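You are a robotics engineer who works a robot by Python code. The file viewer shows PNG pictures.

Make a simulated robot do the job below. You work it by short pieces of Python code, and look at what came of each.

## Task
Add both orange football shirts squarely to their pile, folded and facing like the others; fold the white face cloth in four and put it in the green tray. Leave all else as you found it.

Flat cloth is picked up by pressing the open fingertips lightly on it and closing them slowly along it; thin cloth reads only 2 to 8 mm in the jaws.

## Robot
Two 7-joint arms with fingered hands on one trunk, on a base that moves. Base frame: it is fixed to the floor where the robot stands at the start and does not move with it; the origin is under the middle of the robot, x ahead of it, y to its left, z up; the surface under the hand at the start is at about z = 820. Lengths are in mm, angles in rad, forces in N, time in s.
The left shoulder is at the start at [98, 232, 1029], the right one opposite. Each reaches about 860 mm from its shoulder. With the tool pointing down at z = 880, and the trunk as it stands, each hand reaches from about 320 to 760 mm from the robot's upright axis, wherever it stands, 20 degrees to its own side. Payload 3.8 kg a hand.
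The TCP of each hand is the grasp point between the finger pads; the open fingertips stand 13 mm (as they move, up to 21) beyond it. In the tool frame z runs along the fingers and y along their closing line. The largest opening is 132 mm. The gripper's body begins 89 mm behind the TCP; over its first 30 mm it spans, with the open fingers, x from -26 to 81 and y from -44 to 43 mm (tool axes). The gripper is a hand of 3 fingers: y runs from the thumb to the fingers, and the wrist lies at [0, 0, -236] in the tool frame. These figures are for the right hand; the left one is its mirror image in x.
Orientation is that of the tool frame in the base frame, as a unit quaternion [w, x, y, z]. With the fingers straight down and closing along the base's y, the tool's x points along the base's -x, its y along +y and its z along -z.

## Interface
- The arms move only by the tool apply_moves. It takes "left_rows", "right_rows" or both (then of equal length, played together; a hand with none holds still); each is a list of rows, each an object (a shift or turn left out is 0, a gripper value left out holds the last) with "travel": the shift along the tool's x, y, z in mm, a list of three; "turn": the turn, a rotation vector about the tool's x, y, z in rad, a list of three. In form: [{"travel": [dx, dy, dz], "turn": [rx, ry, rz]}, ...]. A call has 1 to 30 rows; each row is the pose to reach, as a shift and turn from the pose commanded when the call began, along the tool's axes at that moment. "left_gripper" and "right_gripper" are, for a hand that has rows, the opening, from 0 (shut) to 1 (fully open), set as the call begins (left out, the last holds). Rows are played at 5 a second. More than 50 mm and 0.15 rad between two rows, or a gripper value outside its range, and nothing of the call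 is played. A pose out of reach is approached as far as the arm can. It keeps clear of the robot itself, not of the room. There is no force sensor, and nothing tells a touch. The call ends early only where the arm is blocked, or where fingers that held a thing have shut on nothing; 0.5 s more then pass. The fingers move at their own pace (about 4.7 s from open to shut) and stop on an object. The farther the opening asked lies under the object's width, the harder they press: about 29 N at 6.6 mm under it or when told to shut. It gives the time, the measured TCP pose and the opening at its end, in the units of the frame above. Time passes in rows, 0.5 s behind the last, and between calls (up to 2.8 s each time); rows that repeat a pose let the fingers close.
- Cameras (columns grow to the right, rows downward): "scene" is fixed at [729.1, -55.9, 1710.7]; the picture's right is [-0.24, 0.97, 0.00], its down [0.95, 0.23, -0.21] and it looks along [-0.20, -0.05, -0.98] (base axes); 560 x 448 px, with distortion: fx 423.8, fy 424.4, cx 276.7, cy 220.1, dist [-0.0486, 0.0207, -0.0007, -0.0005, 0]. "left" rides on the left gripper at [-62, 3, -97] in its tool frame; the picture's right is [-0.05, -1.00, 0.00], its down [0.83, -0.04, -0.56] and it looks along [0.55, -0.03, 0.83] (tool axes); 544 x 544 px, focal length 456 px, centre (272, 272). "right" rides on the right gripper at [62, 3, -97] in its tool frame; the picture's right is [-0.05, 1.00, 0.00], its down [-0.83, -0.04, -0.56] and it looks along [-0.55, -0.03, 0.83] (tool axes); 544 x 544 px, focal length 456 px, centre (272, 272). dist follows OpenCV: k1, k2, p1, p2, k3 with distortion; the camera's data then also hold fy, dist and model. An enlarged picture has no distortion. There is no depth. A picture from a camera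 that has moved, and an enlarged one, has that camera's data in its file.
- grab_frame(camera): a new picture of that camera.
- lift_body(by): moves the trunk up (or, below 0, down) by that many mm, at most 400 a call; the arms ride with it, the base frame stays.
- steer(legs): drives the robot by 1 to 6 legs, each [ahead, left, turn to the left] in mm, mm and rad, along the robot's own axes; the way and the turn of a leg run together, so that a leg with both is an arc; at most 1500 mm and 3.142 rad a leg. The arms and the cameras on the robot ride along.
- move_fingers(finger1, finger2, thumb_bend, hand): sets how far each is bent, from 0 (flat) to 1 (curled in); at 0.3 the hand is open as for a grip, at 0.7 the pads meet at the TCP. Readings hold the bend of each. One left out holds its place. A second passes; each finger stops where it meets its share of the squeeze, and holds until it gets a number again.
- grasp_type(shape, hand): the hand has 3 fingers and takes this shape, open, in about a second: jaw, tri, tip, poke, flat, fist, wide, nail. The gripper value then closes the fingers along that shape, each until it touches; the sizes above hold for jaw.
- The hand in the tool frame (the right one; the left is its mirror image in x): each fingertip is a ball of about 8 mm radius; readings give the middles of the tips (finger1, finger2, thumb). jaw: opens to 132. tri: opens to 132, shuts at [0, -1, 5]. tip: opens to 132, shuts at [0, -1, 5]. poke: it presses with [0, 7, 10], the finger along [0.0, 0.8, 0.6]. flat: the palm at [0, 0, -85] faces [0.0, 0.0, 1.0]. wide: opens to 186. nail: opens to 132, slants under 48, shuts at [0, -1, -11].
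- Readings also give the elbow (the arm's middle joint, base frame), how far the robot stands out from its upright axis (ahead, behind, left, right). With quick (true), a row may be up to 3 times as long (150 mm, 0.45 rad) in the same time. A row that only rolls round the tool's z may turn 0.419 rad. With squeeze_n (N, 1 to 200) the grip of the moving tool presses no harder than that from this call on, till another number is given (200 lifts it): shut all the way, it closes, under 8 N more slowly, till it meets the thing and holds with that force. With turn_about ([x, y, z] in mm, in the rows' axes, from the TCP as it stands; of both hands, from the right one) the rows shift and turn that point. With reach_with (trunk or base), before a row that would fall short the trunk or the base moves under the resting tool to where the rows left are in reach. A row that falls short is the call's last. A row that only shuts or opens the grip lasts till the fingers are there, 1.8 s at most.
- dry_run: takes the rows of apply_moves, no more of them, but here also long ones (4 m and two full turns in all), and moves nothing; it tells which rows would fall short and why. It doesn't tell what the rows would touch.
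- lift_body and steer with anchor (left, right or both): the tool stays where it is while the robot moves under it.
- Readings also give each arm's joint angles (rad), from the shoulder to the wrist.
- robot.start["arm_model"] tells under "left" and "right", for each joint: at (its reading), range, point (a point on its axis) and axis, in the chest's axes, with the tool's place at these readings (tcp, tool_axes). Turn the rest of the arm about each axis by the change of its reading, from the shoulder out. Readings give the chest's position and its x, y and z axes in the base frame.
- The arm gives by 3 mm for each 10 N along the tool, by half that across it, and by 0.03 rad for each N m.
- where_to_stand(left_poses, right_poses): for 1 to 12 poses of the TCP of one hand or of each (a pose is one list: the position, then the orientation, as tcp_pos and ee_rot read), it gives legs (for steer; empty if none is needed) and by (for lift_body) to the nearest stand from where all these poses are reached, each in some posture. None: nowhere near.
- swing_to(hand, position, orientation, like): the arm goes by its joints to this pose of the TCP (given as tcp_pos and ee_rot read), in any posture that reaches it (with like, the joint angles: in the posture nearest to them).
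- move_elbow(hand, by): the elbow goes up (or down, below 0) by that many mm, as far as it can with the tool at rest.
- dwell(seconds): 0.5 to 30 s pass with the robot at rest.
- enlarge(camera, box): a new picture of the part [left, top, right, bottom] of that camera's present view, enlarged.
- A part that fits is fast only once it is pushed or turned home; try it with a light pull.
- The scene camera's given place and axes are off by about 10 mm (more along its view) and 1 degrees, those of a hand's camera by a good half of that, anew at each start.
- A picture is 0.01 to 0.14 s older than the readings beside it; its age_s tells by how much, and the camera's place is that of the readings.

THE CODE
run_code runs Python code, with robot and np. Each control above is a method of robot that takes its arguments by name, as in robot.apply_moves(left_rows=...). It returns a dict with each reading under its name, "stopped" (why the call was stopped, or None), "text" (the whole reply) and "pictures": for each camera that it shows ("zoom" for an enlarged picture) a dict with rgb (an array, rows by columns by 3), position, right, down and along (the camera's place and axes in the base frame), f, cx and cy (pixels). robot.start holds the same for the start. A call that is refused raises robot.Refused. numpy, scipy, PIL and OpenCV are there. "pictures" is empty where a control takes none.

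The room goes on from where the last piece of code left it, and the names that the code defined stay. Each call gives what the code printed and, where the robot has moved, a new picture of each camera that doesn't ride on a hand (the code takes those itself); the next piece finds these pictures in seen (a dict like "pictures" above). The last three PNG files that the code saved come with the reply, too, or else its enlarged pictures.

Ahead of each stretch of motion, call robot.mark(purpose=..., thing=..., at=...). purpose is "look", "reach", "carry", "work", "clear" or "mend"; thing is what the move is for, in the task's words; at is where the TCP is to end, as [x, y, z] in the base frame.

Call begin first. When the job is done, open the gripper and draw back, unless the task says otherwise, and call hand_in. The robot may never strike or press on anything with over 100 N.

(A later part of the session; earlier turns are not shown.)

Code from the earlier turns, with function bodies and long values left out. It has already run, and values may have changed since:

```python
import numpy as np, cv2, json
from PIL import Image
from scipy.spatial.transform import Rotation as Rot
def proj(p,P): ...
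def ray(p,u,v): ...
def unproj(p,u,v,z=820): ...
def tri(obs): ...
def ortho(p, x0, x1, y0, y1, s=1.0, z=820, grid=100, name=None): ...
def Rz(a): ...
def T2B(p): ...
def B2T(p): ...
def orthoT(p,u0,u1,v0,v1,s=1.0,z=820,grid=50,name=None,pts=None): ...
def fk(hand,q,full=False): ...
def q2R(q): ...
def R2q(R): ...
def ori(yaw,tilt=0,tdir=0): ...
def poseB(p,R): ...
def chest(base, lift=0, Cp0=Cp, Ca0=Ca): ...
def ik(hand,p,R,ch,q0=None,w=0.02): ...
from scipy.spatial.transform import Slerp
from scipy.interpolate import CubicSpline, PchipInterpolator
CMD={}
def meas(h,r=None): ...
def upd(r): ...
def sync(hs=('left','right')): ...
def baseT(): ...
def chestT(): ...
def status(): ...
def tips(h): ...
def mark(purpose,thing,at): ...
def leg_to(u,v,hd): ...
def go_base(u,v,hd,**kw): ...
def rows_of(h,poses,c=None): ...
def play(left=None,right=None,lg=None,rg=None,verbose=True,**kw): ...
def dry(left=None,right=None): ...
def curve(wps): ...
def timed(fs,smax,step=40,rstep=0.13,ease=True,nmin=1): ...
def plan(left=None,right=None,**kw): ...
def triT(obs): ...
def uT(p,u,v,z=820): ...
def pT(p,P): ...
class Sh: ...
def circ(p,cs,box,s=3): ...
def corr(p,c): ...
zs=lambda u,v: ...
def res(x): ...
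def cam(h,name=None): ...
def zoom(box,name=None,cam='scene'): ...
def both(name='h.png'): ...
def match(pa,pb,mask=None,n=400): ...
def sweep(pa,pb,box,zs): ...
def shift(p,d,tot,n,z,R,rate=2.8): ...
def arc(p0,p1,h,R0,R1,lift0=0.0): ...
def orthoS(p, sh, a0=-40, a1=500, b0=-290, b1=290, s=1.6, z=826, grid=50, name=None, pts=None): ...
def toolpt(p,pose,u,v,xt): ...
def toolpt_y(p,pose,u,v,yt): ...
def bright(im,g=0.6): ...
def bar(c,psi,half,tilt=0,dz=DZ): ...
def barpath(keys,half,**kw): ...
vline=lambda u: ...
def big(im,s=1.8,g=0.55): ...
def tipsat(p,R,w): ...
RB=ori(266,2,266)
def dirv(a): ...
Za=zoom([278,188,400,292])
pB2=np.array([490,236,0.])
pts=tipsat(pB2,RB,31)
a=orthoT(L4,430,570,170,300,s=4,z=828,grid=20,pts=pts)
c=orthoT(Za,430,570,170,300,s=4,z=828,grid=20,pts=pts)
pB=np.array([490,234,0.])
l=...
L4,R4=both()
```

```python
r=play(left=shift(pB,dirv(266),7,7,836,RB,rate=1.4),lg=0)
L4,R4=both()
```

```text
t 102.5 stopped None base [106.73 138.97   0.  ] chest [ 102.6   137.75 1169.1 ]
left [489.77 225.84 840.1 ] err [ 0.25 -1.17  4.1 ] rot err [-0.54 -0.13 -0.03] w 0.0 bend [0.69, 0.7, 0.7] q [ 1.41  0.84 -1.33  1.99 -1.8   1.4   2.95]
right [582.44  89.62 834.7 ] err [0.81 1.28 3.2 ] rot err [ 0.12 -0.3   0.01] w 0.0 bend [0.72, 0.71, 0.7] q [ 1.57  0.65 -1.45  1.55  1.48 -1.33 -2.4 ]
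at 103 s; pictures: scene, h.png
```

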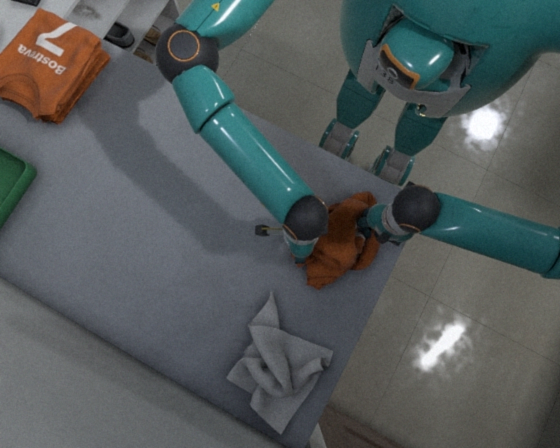

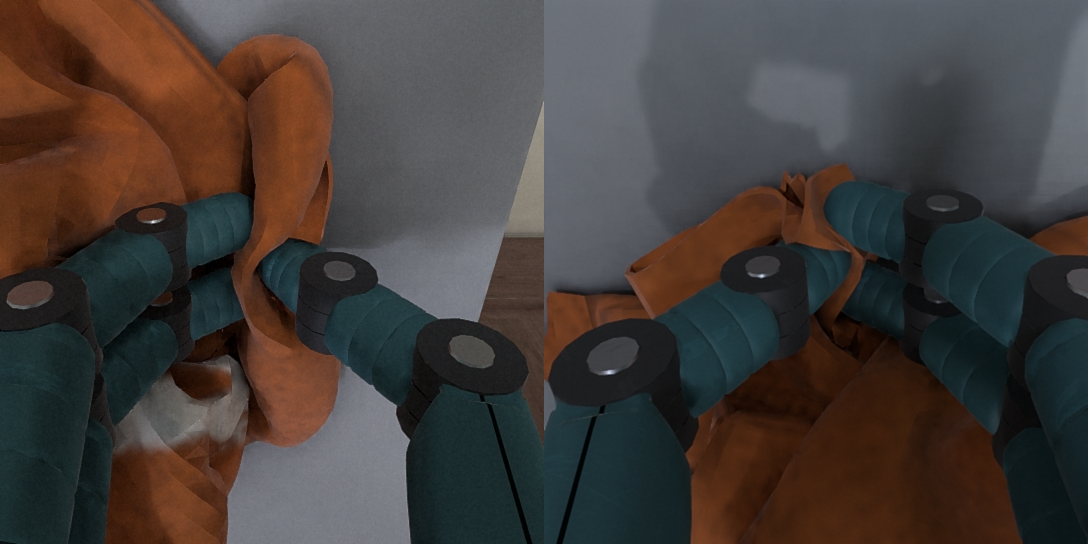

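```python
pl=plan(left=[([505,238,905],ori(250)),([545,272,1060],ori(205,15,0)),([590,300,1250],ori(180,42,0))],
        right=[([578,70,900],ori(203)),([580,20,1055],ori(190,15,0)),([590,-22,1245],ori(180,42,0))],step=32,rstep=0.12)
print(len(pl['left'])); dry(**pl)
mark('work','crumpled orange football shirt: lift and spread it',[590,300,1250])
play(**pl)
L4,R4=both(); Za=zoom([160,90,480,346],'z1.png')
```

```text
18
every row is in reach
left fingertips at the last pose, as now bent (base frame): [[645.0, 164.0, 1240.0], [639.0, 141.0, 1240.0], [653.0, 150.0, 1251.0]]
right fingertips at the last pose, as now bent (base frame): [[566.0, -175.0, 1240.0], [572.0, -151.0, 1239.0], [576.0, -165.0, 1247.0]]
t 107.3 stopped None base [106.73 138.97   0.  ] chest [ 103.28  137.92 1169.1 ]
left [ 591.36  301.46 1249.7 ] err [ 1.36  1.46 -0.3 ] rot err [-0.3  -0.02 -0.15] w 0.0 bend [0.7, 0.71, 0.7] q [ 2.02  1.22 -0.99  2.02 -1.68  1.68  1.24]
right [ 590.75  -23.05 1245.7 ] err [ 0.75 -1.05  0.7 ] rot err [0.15 0.04 0.03] w 0.0 bend [0.72, 0.71, 0.7] q [ 2.09  1.26 -1.1   2.05  1.49 -1.62 -1.87]
at 109 s; pictures: scene, h.png, z1.png
```

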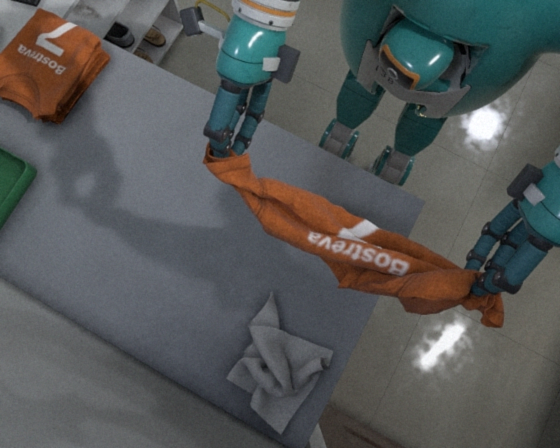

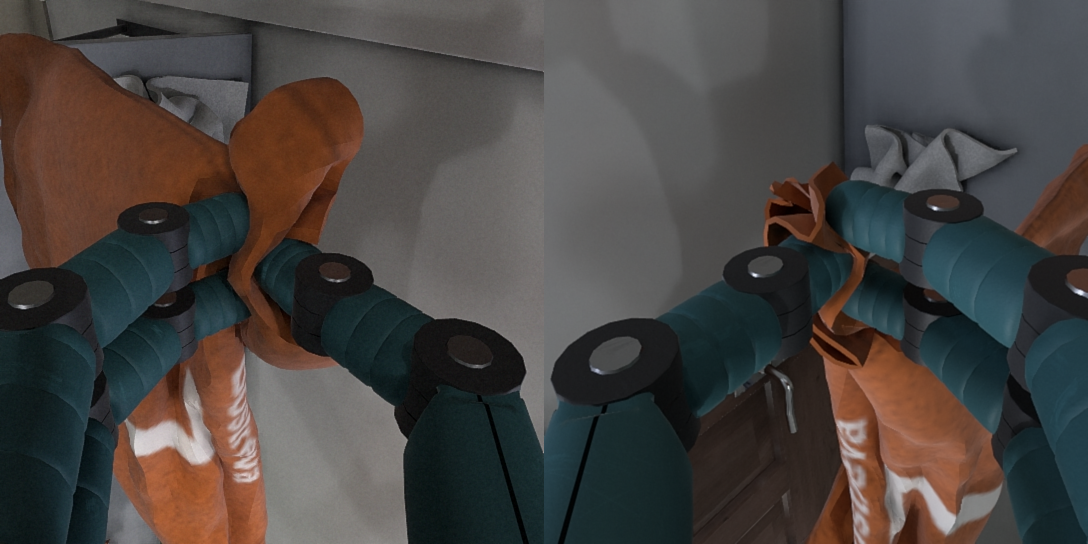

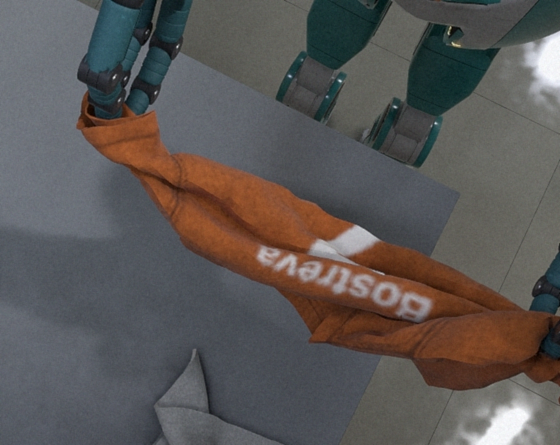

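```python
Z1=zoom([195,130,345,280]); Z2=zoom([330,200,510,350])
Image.fromarray(bright(cv2.resize(Z1['rgb'],None,fx=1.6,fy=1.6),0.65)).save('z1.png'); Image.fromarray(bright(cv2.resize(Z2['rgb'],None,fx=1.6,fy=1.6),0.65)).save('z2.png')
Image.fromarray(bright(np.hstack([L4['rgb'],R4['rgb']]),0.6)).save('h.png')
```

```text
at 110 s; pictures: z1.png, z2.png, h.png
```

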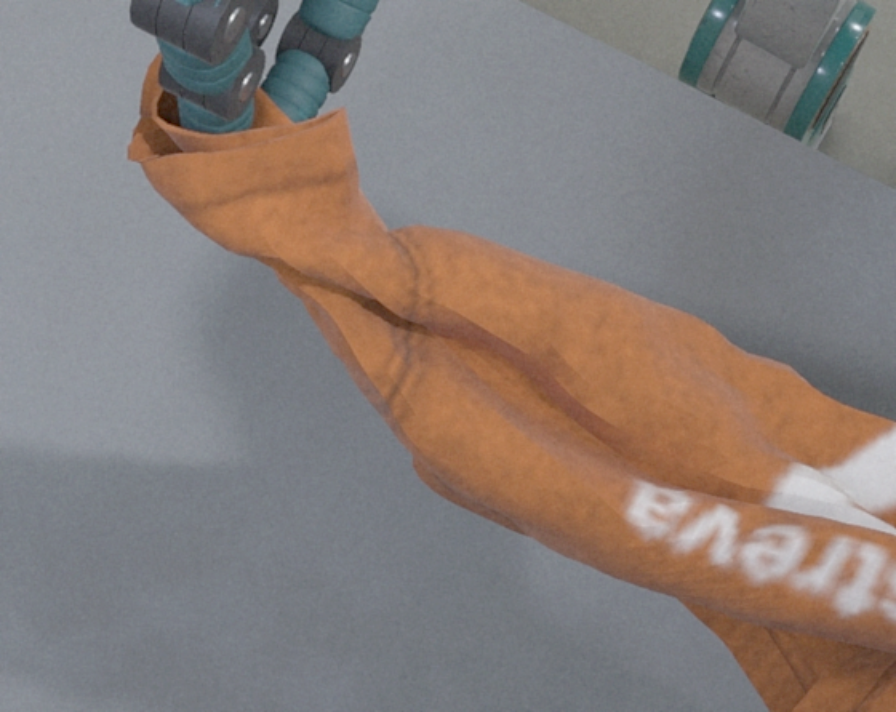

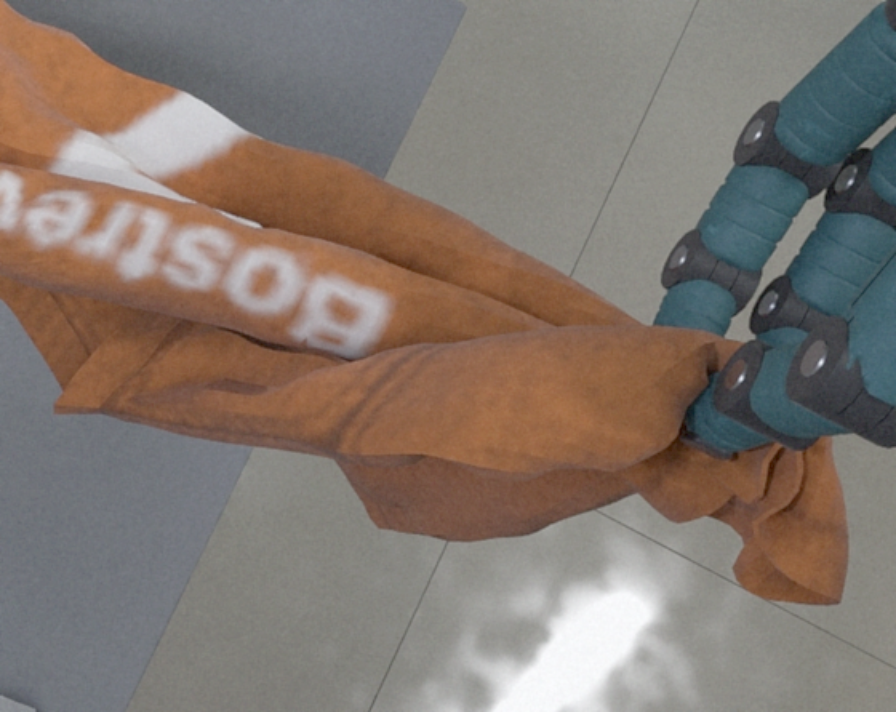

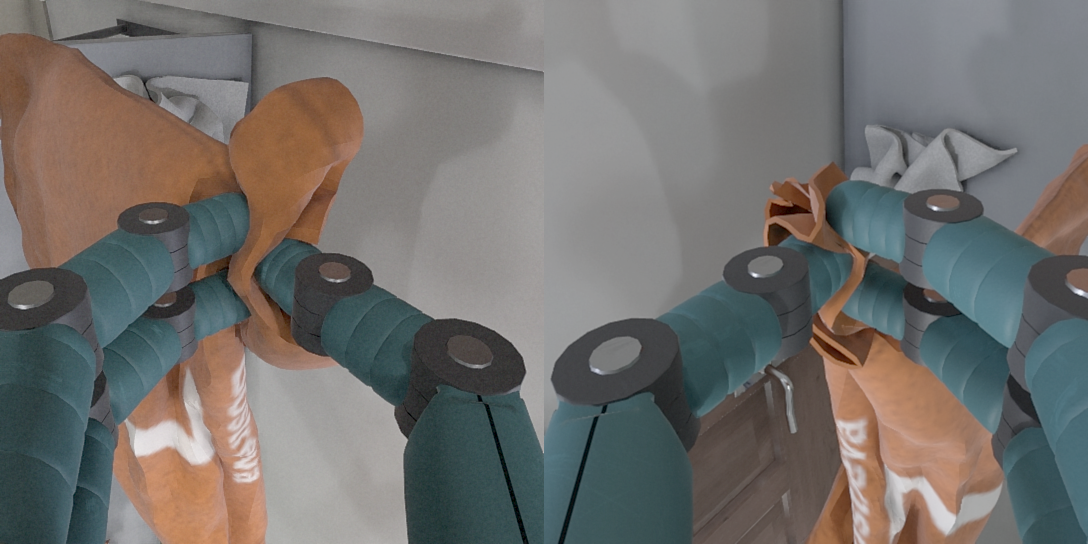

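```python
S=zoom([160,90,480,346])
print('a',triT([(S,265,256),(R4,308,428),(L4,247,476)]))
print('B',triT([(S,420,308),(L4,238,372)]))
print('foot',triT([(S,366,232),(L4,130,437),(R4,450,495)]))
print(tips('left').mean(0),tips('right').mean(0))
```

```text
a (array([ 626.22,  115.22, 1203.65]), [array([ 0.9, -3. ]), array([-7.5, -1.2]), array([-4.1, -2.5])])
B (array([ 611.76,  224.44, 1217.2 ]), [array([-0.5, -3.3]), array([ 3.3, -4.4])])
foot (array([ 567.14,  167.61, 1165.78]), [array([-9.2, -6.3]), array([-22.4,  -6.7]), array([-23.6,   5.4])])
[ 591.76  301.83 1244.27] [ 593.54  -23.07 1241.85]
at 110 s; pictures: 215_zoom.png
```

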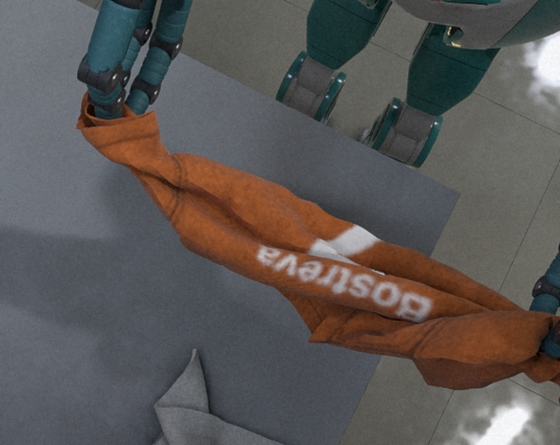

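```python
sync()
mark('carry','second orange football shirt: to the free middle of the table',[640,-225,1250])
go_base(150,-225,0); status()
L4,R4=both(); S=zoom([0,40,320,296],'z1.png')
```

```text
t 114.5 stopped None base [ 151.97 -225.05    0.  ] chest [ 148.06 -226.73 1169.2 ]
left [ 635.79  -64.3  1249.3 ] err [0. 0. 0.] rot err [0. 0. 0.] w 0.0 bend [0.7, 0.71, 0.7] q [ 2.02  1.22 -1.    2.02 -1.68  1.68  1.25]
right [ 635.09 -388.01 1245.3 ] err [0. 0. 0.] rot err [0. 0. 0.] w 0.0 bend [0.72, 0.71, 0.7] q [ 2.09  1.26 -1.1   2.05  1.49 -1.62 -1.87]
at 115 s; pictures: scene, h.png, z1.png
```

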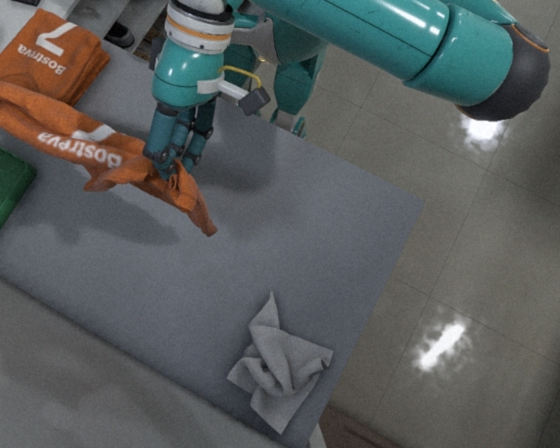

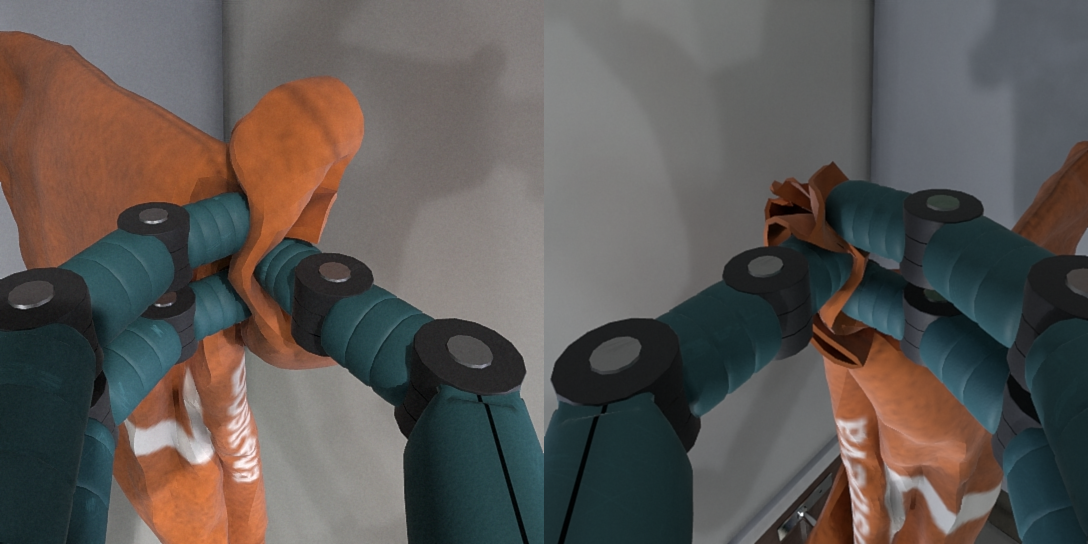

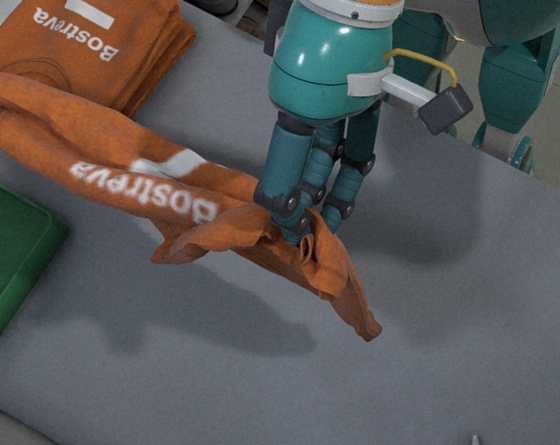

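```python
print(uT(S,375,335,912))
keys=[[635.5,-226,1245,0,42],[790,-222,1238,0,46],[885,-220,1195,0,48],[852,-220,1150,0,46],[755,-220,1060,0,40],[640,-220,950,0,30],[560,-220,882,0,22],[495,-220,853,0,15]]
K=np.array(keys,float); kk=np.arange(len(K)); f=PchipInterpolator(kk,K,axis=0)
g=lambda s,i:(lambda v:bar(v[:3],v[3],162+min(s,1)*5,v[4])[i])(f(s))
l,r_=timed([lambda s:g(s,0),lambda s:g(s,1)],kk[-1],step=30); print(len(l)); dry(left=l,right=r_)
```

```text
[655.2  -58.52 912.  ]
29
every row is in reach
left fingertips at the last pose, as now bent (base frame): [[464.0, -156.0, 851.0], [459.0, -180.0, 852.0], [474.0, -171.0, 855.0]]
right fingertips at the last pose, as now bent (base frame): [[384.0, -504.0, 847.0], [389.0, -481.0, 846.0], [395.0, -495.0, 851.0]]
at 115 s; pictures: scene
```

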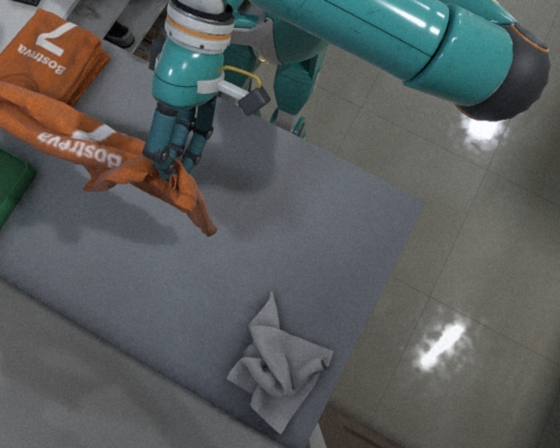

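```python
mark('carry','second orange football shirt: lay it flat, print down',[495,-220,853])
play(left=l,right=r_)
L4,R4=both(); S=zoom([20,80,340,360],'z1.png')
```

```text
t 121.3 stopped None base [ 151.99 -225.14    0.  ] chest [ 148.2  -226.49 1169.1 ]
left [494.61 -52.12 857.4 ] err [-0.39  0.88 -0.1 ] rot err [0.14 0.12 0.22] w 0.0 bend [0.7, 0.71, 0.7] q [ 1.32  1.14 -1.37  2.44 -2.14  1.43  1.65]
right [ 494.32 -386.34  852.8 ] err [-0.68  0.66 -0.2 ] rot err [0.23 0.21 0.07] w 0.0 bend [0.72, 0.71, 0.7] q [ 1.4   1.11 -1.47  2.44  0.99 -1.39 -1.42]
at 122 s; pictures: scene, h.png, z1.png
```

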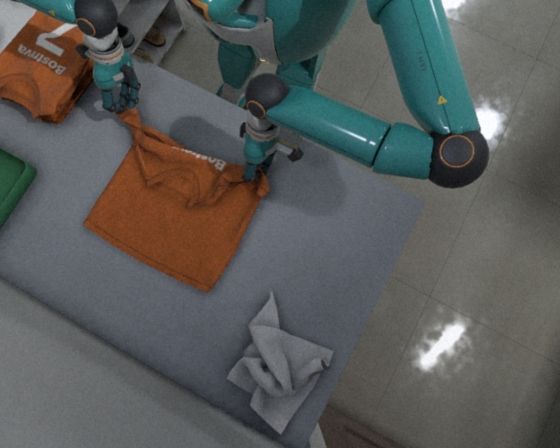

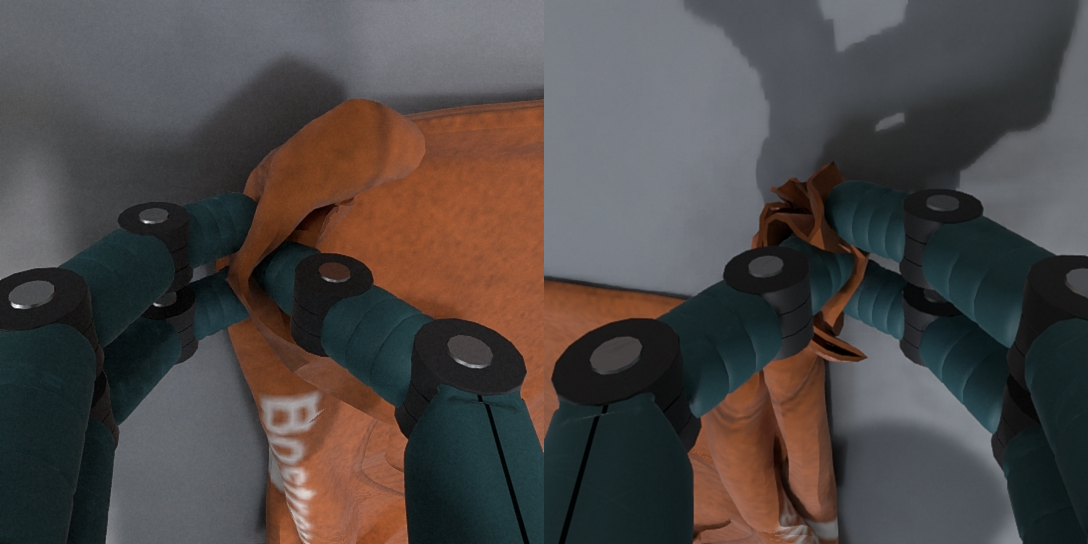

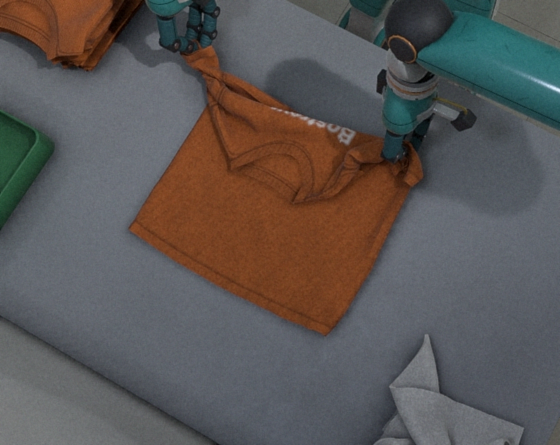

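```python
S=zoom([70,90,290,300]); im=orthoT(S,400,840,-440,20,s=2.2,z=826,grid=50); Image.fromarray(bright(im,0.65)).save('o.png')
```

```text
at 122 s; pictures: o.png
```

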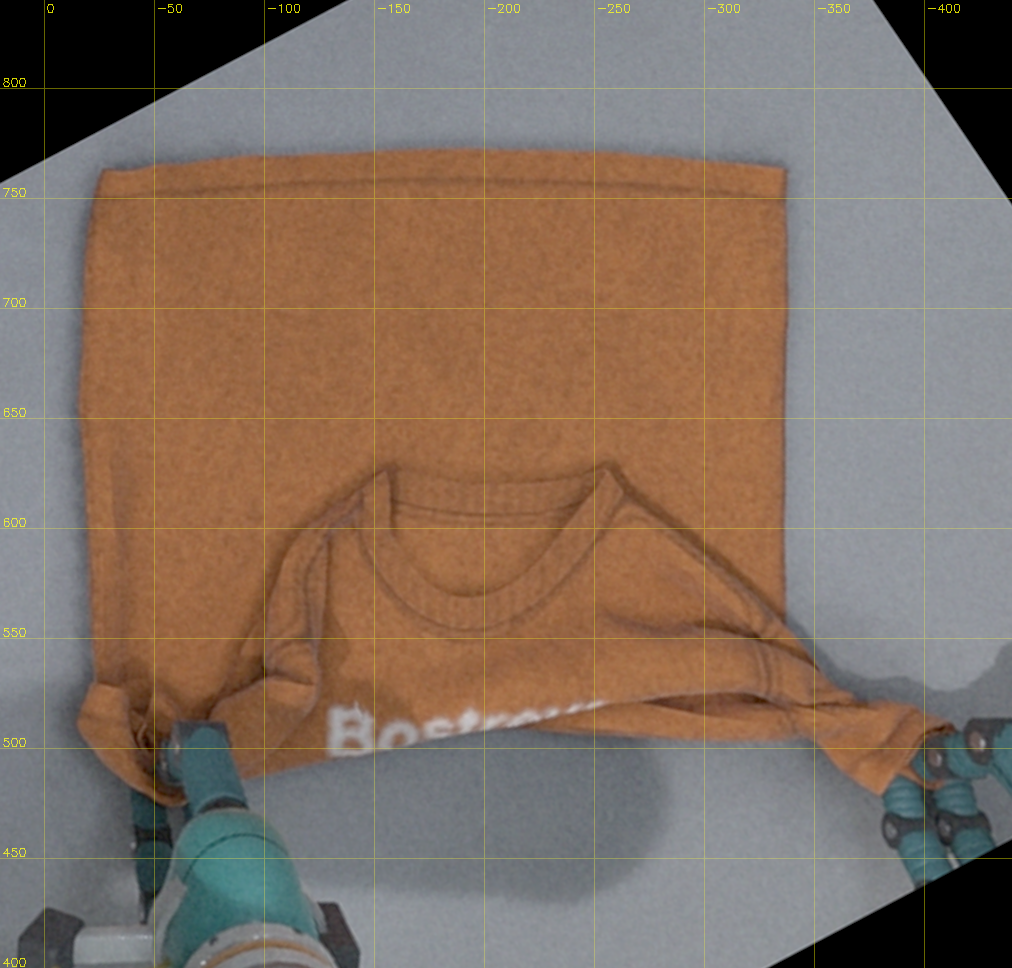

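```python
sync()
pl0,Rl0=CMD['left']; pr0,Rr0=CMD['right']
sl=Slerp([0,1],Rot.from_matrix(np.array([Rl0,ori(180,3,0)])))
prof=((0,0,0),(1,0,0.1),(2,1,0.2),(4,4,0.35),(7,12,0.5),(10,28,0.7),(12,50,0.85),(13,70,0.95),(13,80,1))
l=[(pl0+[0,d,z],sl(w).as_matrix()) for d,z,w in prof]; r_=[(pr0+[0,-d*0.5,z],sl(w).as_matrix()) for d,z,w in prof]
mark('clear','second orange football shirt: let go of the sleeves',l[-1][0])
play(left=l,right=r_,lg=36,rg=36)
L4,R4=both(); S=zoom([70,90,290,300]); im=orthoT(S,400,840,-440,20,s=2.2,z=826,grid=50); Image.fromarray(bright(im,0.65)).save('o.png')
```

```text
t 123.8 stopped None base [ 151.99 -225.14    0.  ] chest [ 148.13 -226.61 1169.1 ]
left [494.52 -39.58 937.6 ] err [-0.09 -0.46  0.2 ] rot err [-0.02 -0.19 -0.26] w 36.7 bend [0.59, 0.59, 0.59] q [ 1.48  1.25 -1.2   2.34 -1.62  1.48  1.42]
right [ 494.44 -392.69  933.2 ] err [0.12 0.15 0.4 ] rot err [-0.01 -0.35  0.15] w 36.0 bend [0.59, 0.59, 0.59] q [ 1.58  1.2  -1.32  2.34  1.52 -1.43 -1.64]
at 124 s; pictures: scene, h.png, o.png
```

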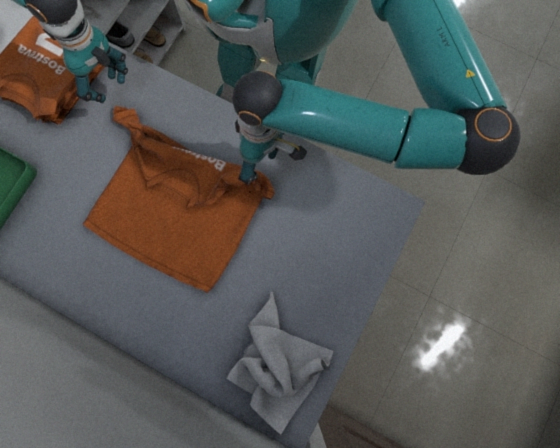

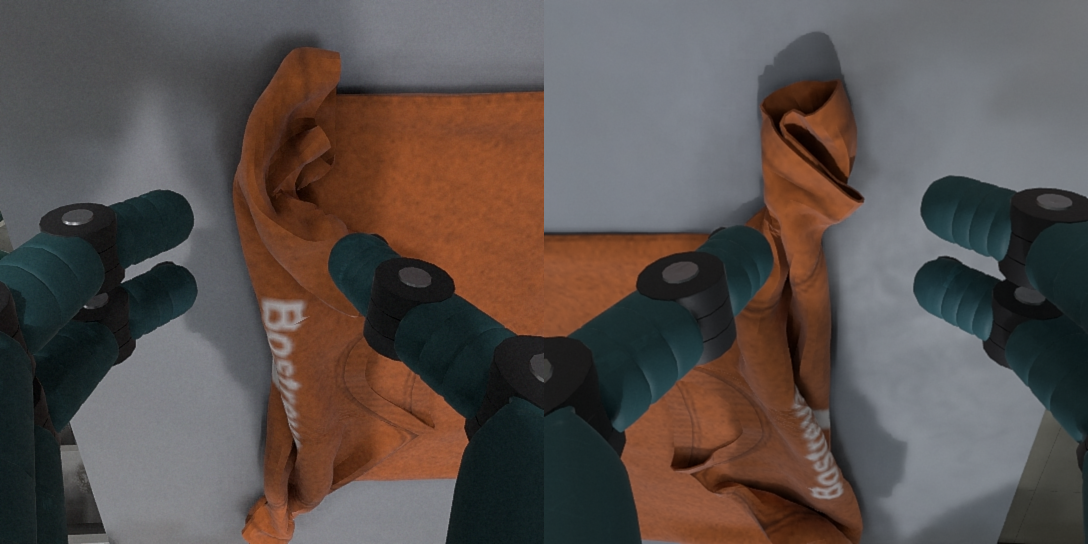

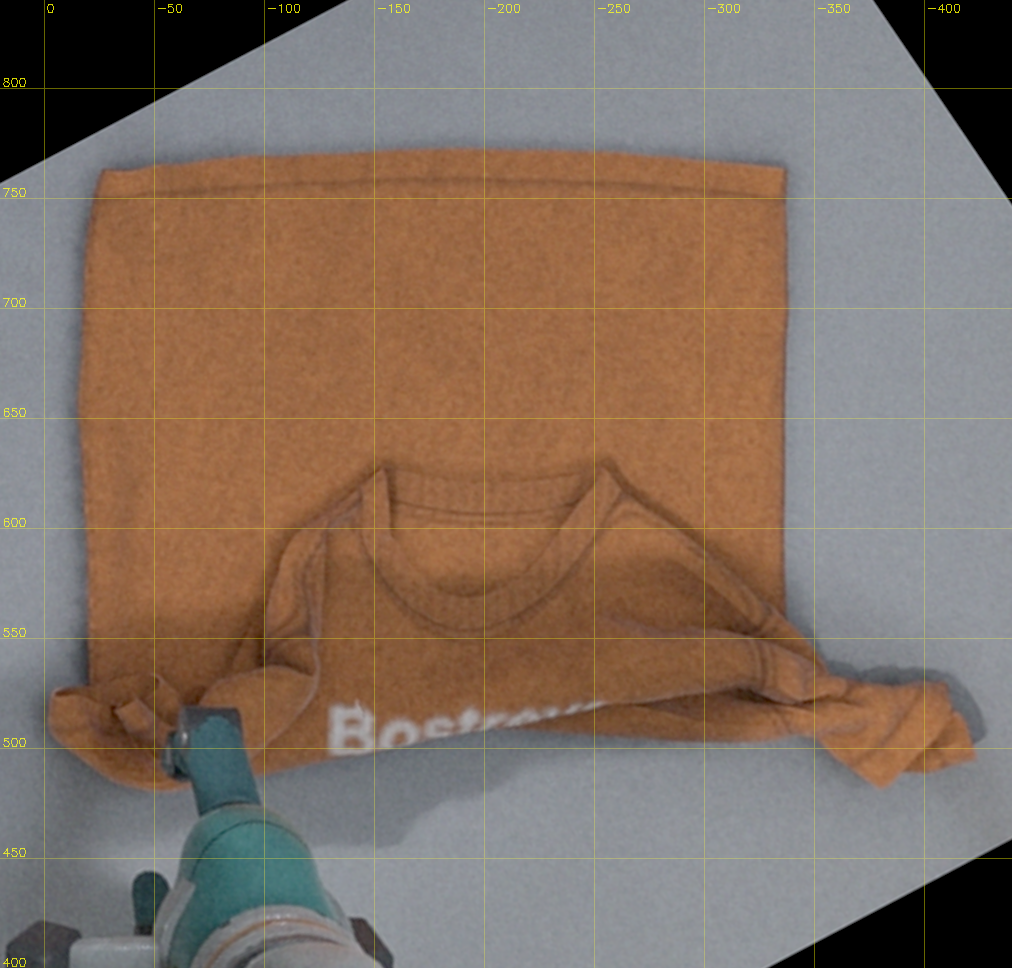

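```python
status()
Z1=zoom([175,145,285,233]); Z2=zoom([100,100,210,200])
a=orthoT(Z1,460,660,-210,10,s=4,z=835,grid=20); b=orthoT(Z2,460,660,-440,-220,s=4,z=835,grid=20)
Image.fromarray(bright(a,0.62)).save('o.png'); Image.fromarray(bright(b,0.62)).save('o2.png')
ZR=zoom([100,360,340,544],None,'right'); Image.fromarray(big(ZR['rgb'],1.6)).save('z2.png')
```

```text
t 123.8 stopped None base [ 151.99 -225.14    0.  ] chest [ 148.13 -226.61 1169.1 ]
left [494.52 -39.58 937.6 ] err [-0.09 -0.46  0.2 ] rot err [-0.02 -0.19 -0.26] w 36.7 bend [0.59, 0.59, 0.59] q [ 1.48  1.25 -1.2   2.34 -1.62  1.48  1.42]
right [ 494.44 -392.69  933.2 ] err [0.12 0.15 0.4 ] rot err [-0.01 -0.35  0.15] w 36.0 bend [0.59, 0.59, 0.59] q [ 1.58  1.2  -1.32  2.34  1.52 -1.43 -1.64]
at 124 s; pictures: o.png, o2.png, z2.png
```

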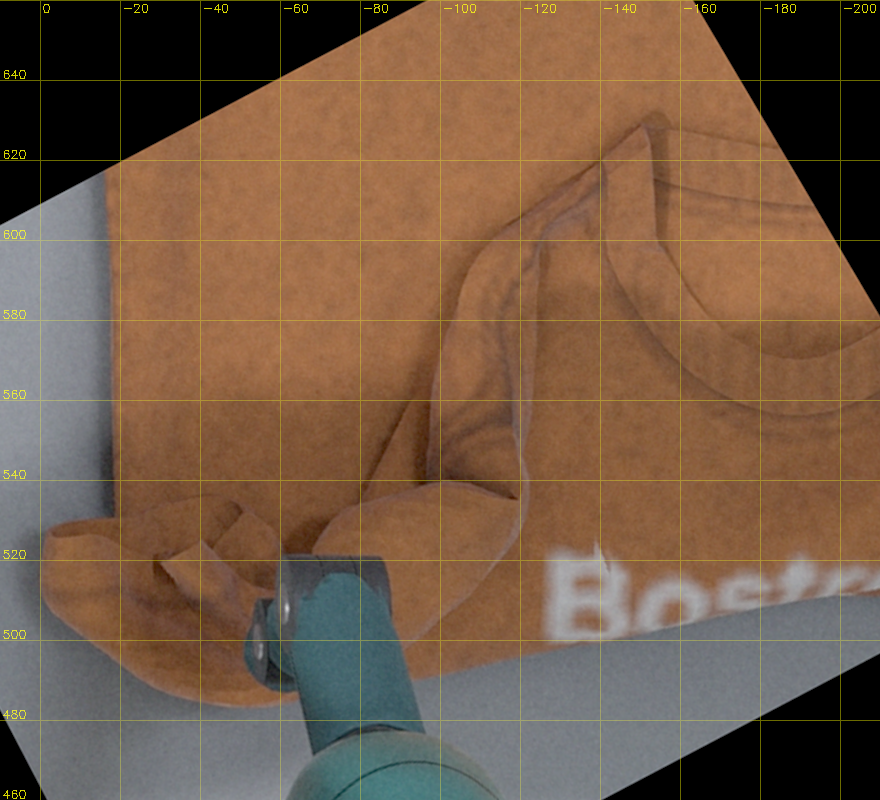

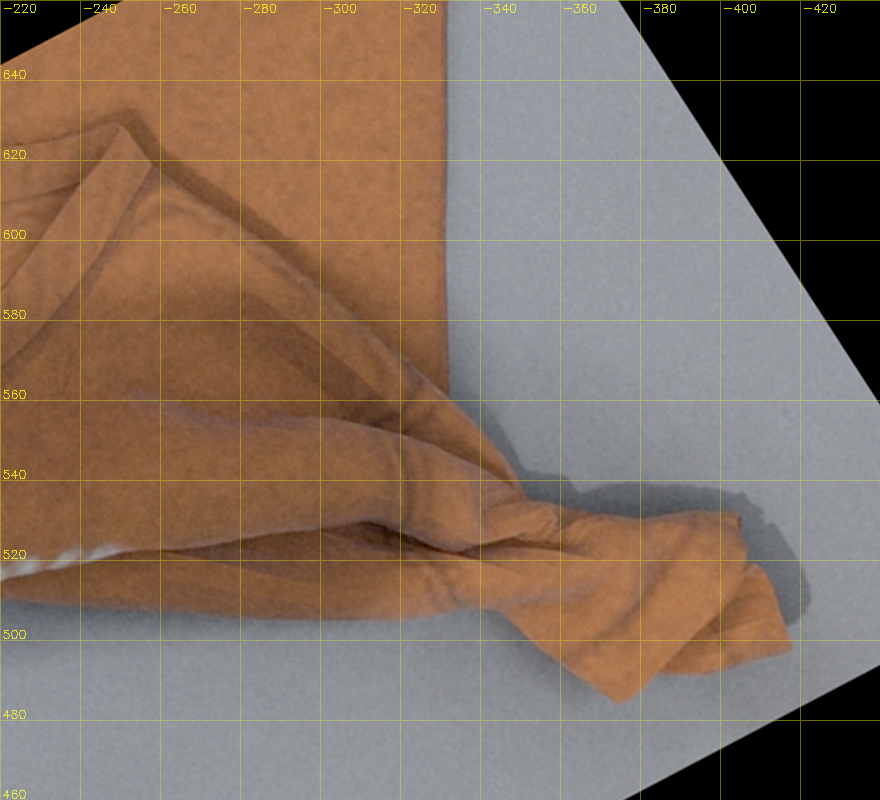

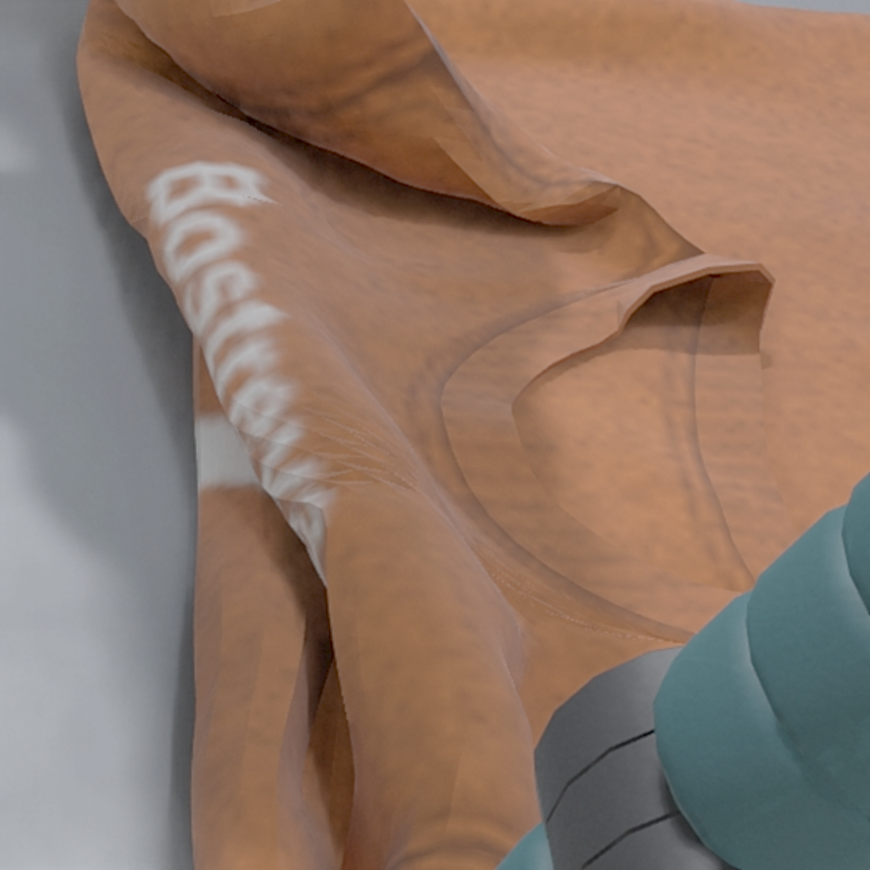

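```python
L5,R5=L4,R4
RB=ori(250); RA=ori(142)
pB=np.array([572,-110,0.]); pA=np.array([580,-290,0.])
pl=plan(left=[([545,-88,925],ori(222)),(pB+[0,0,893],RB)],right=[([550,-322,912],ori(156)),(pA+[0,0,875],RA)],step=28)
dry(**pl)
mark('reach','second orange football shirt: both shoulders',pB+[0,0,850])
play(**pl,lg=38,rg=27)
L4,R4=both(); Image.fromarray(bright(np.hstack([L4['rgb'],R4['rgb']]),0.62)).save('h.png')
```

```text
every row is in reach
left fingertips at the last pose, as now bent (base frame): [[505.0, -259.0, 888.0], [524.0, -272.0, 888.0], [544.0, -222.0, 889.0]]
right fingertips at the last pose, as now bent (base frame): [[469.0, -407.0, 869.0], [488.0, -392.0, 870.0], [511.0, -441.0, 871.0]]
t 126.6 stopped None base [ 151.99 -225.14    0.  ] chest [ 148.18 -226.39 1169.  ]
left [ 571.66 -111.35  893.1 ] err [-0.34 -1.35  0.1 ] rot err [-0.22  0.13 -0.03] w 38.2 bend [0.59, 0.58, 0.59] q [ 1.5   0.91 -1.28  1.92 -1.66  1.48  2.55]
right [ 580.24 -289.65  875.4 ] err [0.24 0.35 0.4 ] rot err [-0.16  0.03 -0.13] w 27.0 bend [0.62, 0.62, 0.62] q [ 1.58  0.77 -1.39  1.81  1.49 -1.42 -1.09]
at 127 s; pictures: scene, h.png
```

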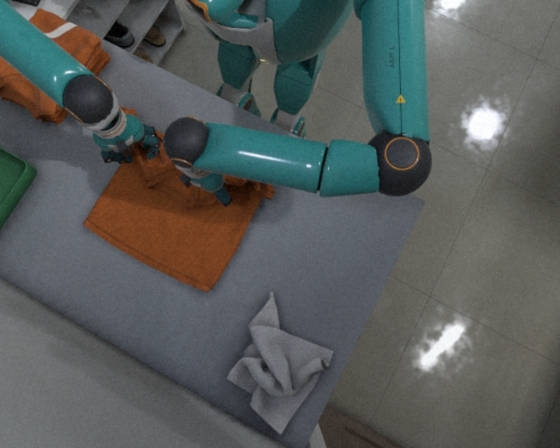

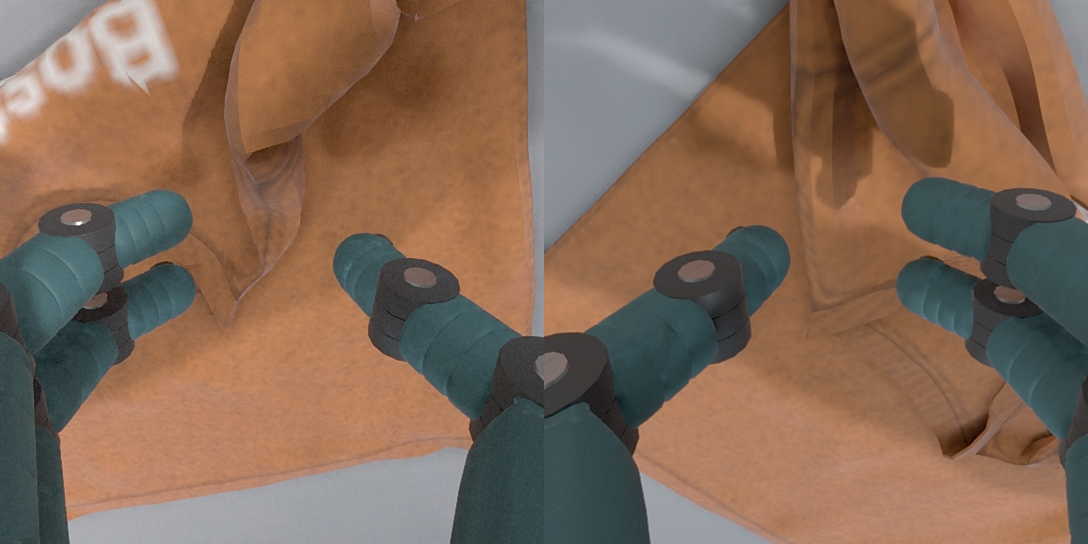

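```python
so=lambda Z,u,v,z=835:(Z,)+tuple(pT(Z,[u,v,z]))
print('tipA',triT([(R4,266,336),(L5,433,428),so(Z2,629,-249.5)]))
print('tipB',triT([(L4,226,326),(R4,410,459),so(Z1,629,-151)]))
print('armA',triT([(R4,249,68),so(Z2,569,-322)]))
print('bandA',triT([(R4,268,311),so(Z2,619,-258)]))
print('notchB',triT([(L4,246,152),so(Z1,535.5,-119.5)]))
print('ridgeB2',triT([(L4,263,272),so(Z1,603,-124)]))
print('ridgeB3',triT([(L4,303,137),so(Z1,541,-97)]))
```

```text
tipA (array([ 629.69, -248.74,  833.41]), [array([-2.1,  1.6]), array([-2.5,  1.1]), array([1.6, 2.8])])
tipB (array([ 627.67, -147.77,  839.71]), [array([-3.2, -2.9]), array([-6.1,  4. ]), array([ 5.9, -1.8])])
armA (array([ 567.07, -327.13,  824.55]), [array([-0.5,  0.2]), array([ 0.2, -0.1])])
bandA (array([ 618.95, -258.44,  834.05]), [array([0.1, 0. ]), array([-0.1,  0.1])])
notchB (array([ 545.05, -107.09,  879.86]), [array([-1.3,  0.8]), array([0.9, 0.4])])
ridgeB2 (array([ 604.27, -121.56,  844.05]), [array([ 0. , -0.1]), array([-0.1,  0. ])])
ridgeB3 (array([548.48, -90.45, 868.28]), [array([ 4.4, -3.9]), array([-3.9, -0.5])])
at 127 s; pictures: none, as the robot has not moved
```

```python
RA=ori(142,3,322); pA=np.array([586.8,-270,0.]); pB=np.array([570,-108,0.])
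sync()
l=[(pB+[0,0,z],RB) for z in(884,872,862,856,855)]
r_=[(pA+[du,dv,z],RA) for du,dv,z in((-4,-12,870),(-1,-3,860),(0,0,849),(0,0,841),(0,0,838.5))]
mark('reach','second orange football shirt: both shoulders',pB+[0,0,855])
play(left=l,right=r_,rg=32)
L4,R4=both(); Image.fromarray(bright(np.hstack([L4['rgb'],R4['rgb']]),0.62)).save('h.png')
```

```text
t 127.9 stopped None base [ 151.99 -225.14    0.  ] chest [ 148.08 -226.41 1169.1 ]
left [ 570.47 -106.91  855.3 ] err [0.47 1.09 0.3 ] rot err [ 0.1  -0.35 -0.03] w 38.2 bend [0.59, 0.58, 0.59] q [ 1.44  0.89 -1.32  1.91 -1.74  1.43  2.54]
right [ 586.72 -270.35  838.8 ] err [-0.08 -0.35  0.3 ] rot err [ 0.16 -0.09 -0.02] w 31.0 bend [0.61, 0.61, 0.6] q [ 1.55  0.67 -1.44  1.74  1.38 -1.39 -1.05]
at 128 s; pictures: scene, h.png
```

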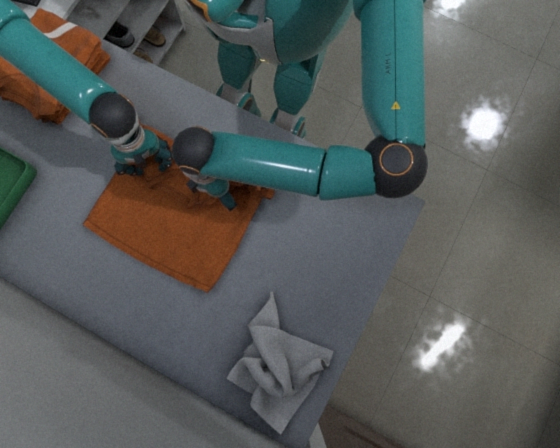

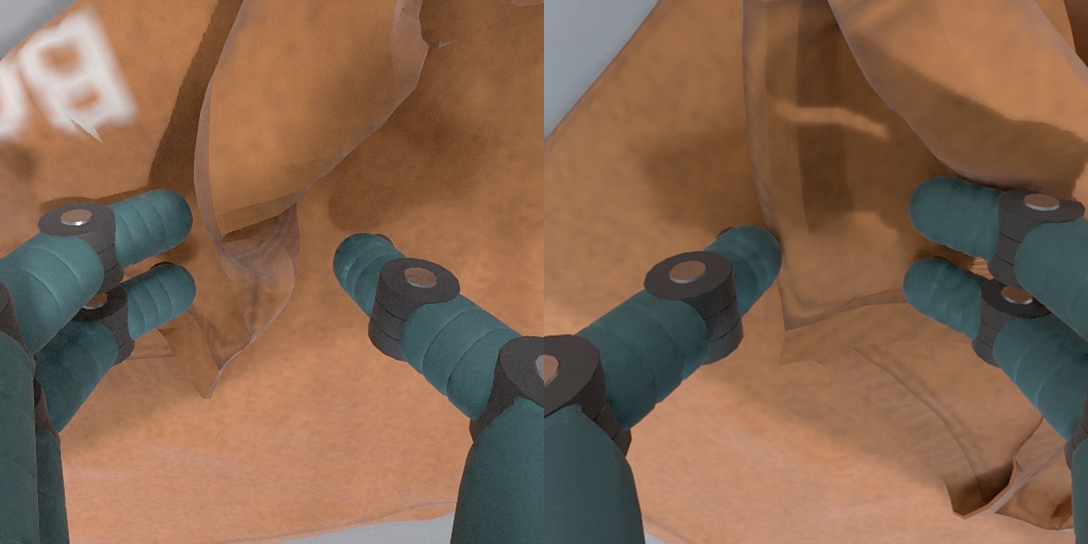

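```python
mark('reach','second orange football shirt: pinch both shoulders',pB+[0,0,855])
r=play(left=shift(pB,dirv(250),3,7,855,RB,rate=0.6),right=shift(pA,dirv(142),14,7,838,RA),lg=0,rg=0)
L4,R4=both(); Image.fromarray(bright(np.hstack([L4['rgb'],R4['rgb']]),0.62)).save('h.png')
```

```text
t 129.8 stopped None base [ 151.99 -225.14    0.  ] chest [ 148.18 -226.39 1169.  ]
left [ 569.51 -109.72  854.9 ] err [ 0.54  1.1  -0.1 ] rot err [ 0.1  -0.35 -0.03] w 0.0 bend [0.69, 0.71, 0.7] q [ 1.44  0.88 -1.32  1.91 -1.74  1.43  2.55]
right [ 575.8  -261.91  838.4 ] err [ 0.03 -0.53  0.4 ] rot err [ 0.16 -0.09 -0.02] w 0.0 bend [0.72, 0.71, 0.7] q [ 1.55  0.65 -1.44  1.77  1.37 -1.4  -1.01]
at 130 s; pictures: scene, h.png
```

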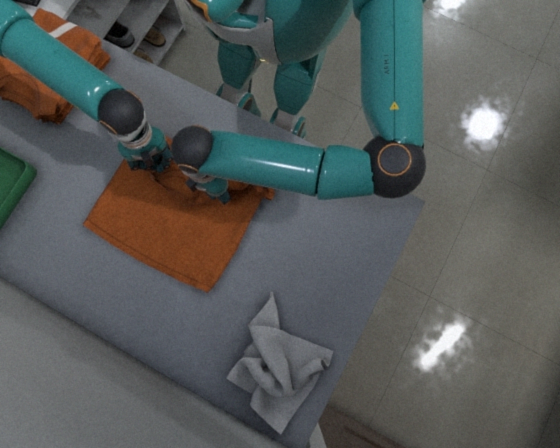

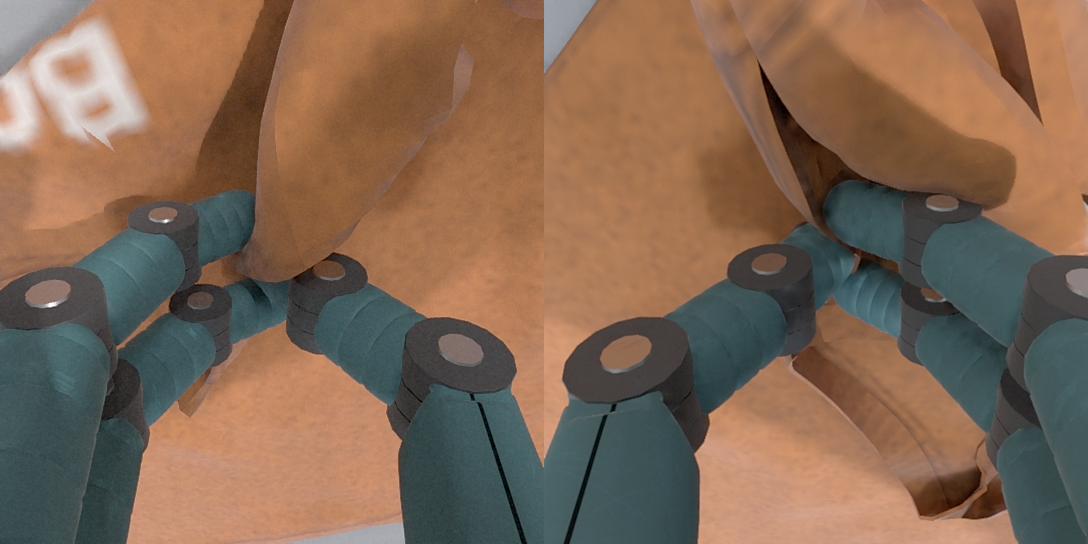

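```python
pl=plan(left=[([562,-108,885],ori(228)),([538,-104,918],ori(195))],right=[([566,-266,872],ori(155)),([540,-274,908],ori(175))],step=20,rstep=0.14)
mark('work','second orange football shirt: turn the collar part back',[392,-67,850])
play(**pl)
L4,R4=both(); Image.fromarray(bright(np.hstack([L4['rgb'],R4['rgb']]),0.62)).save('h.png'); S=zoom([70,90,290,300],'z1.png')
```

```text
t 132.7 stopped None base [ 151.99 -225.14    0.  ] chest [ 148.4  -226.44 1168.9 ]
left [ 537.84 -103.6   918.8 ] err [-0.16  0.4   0.8 ] rot err [-0.02 -0.26 -0.23] w 0.0 bend [0.7, 0.75, 0.7] q [ 1.55  0.99 -1.29  2.08 -1.61  1.49  1.68]
right [ 539.87 -274.96  908.2 ] err [-0.13 -0.96  0.2 ] rot err [-0.07 -0.09  0.25] w 0.0 bend [0.72, 0.71, 0.7] q [ 1.65  0.78 -1.38  1.96  1.54 -1.45 -1.52]
at 133 s; pictures: scene, h.png, z1.png
```

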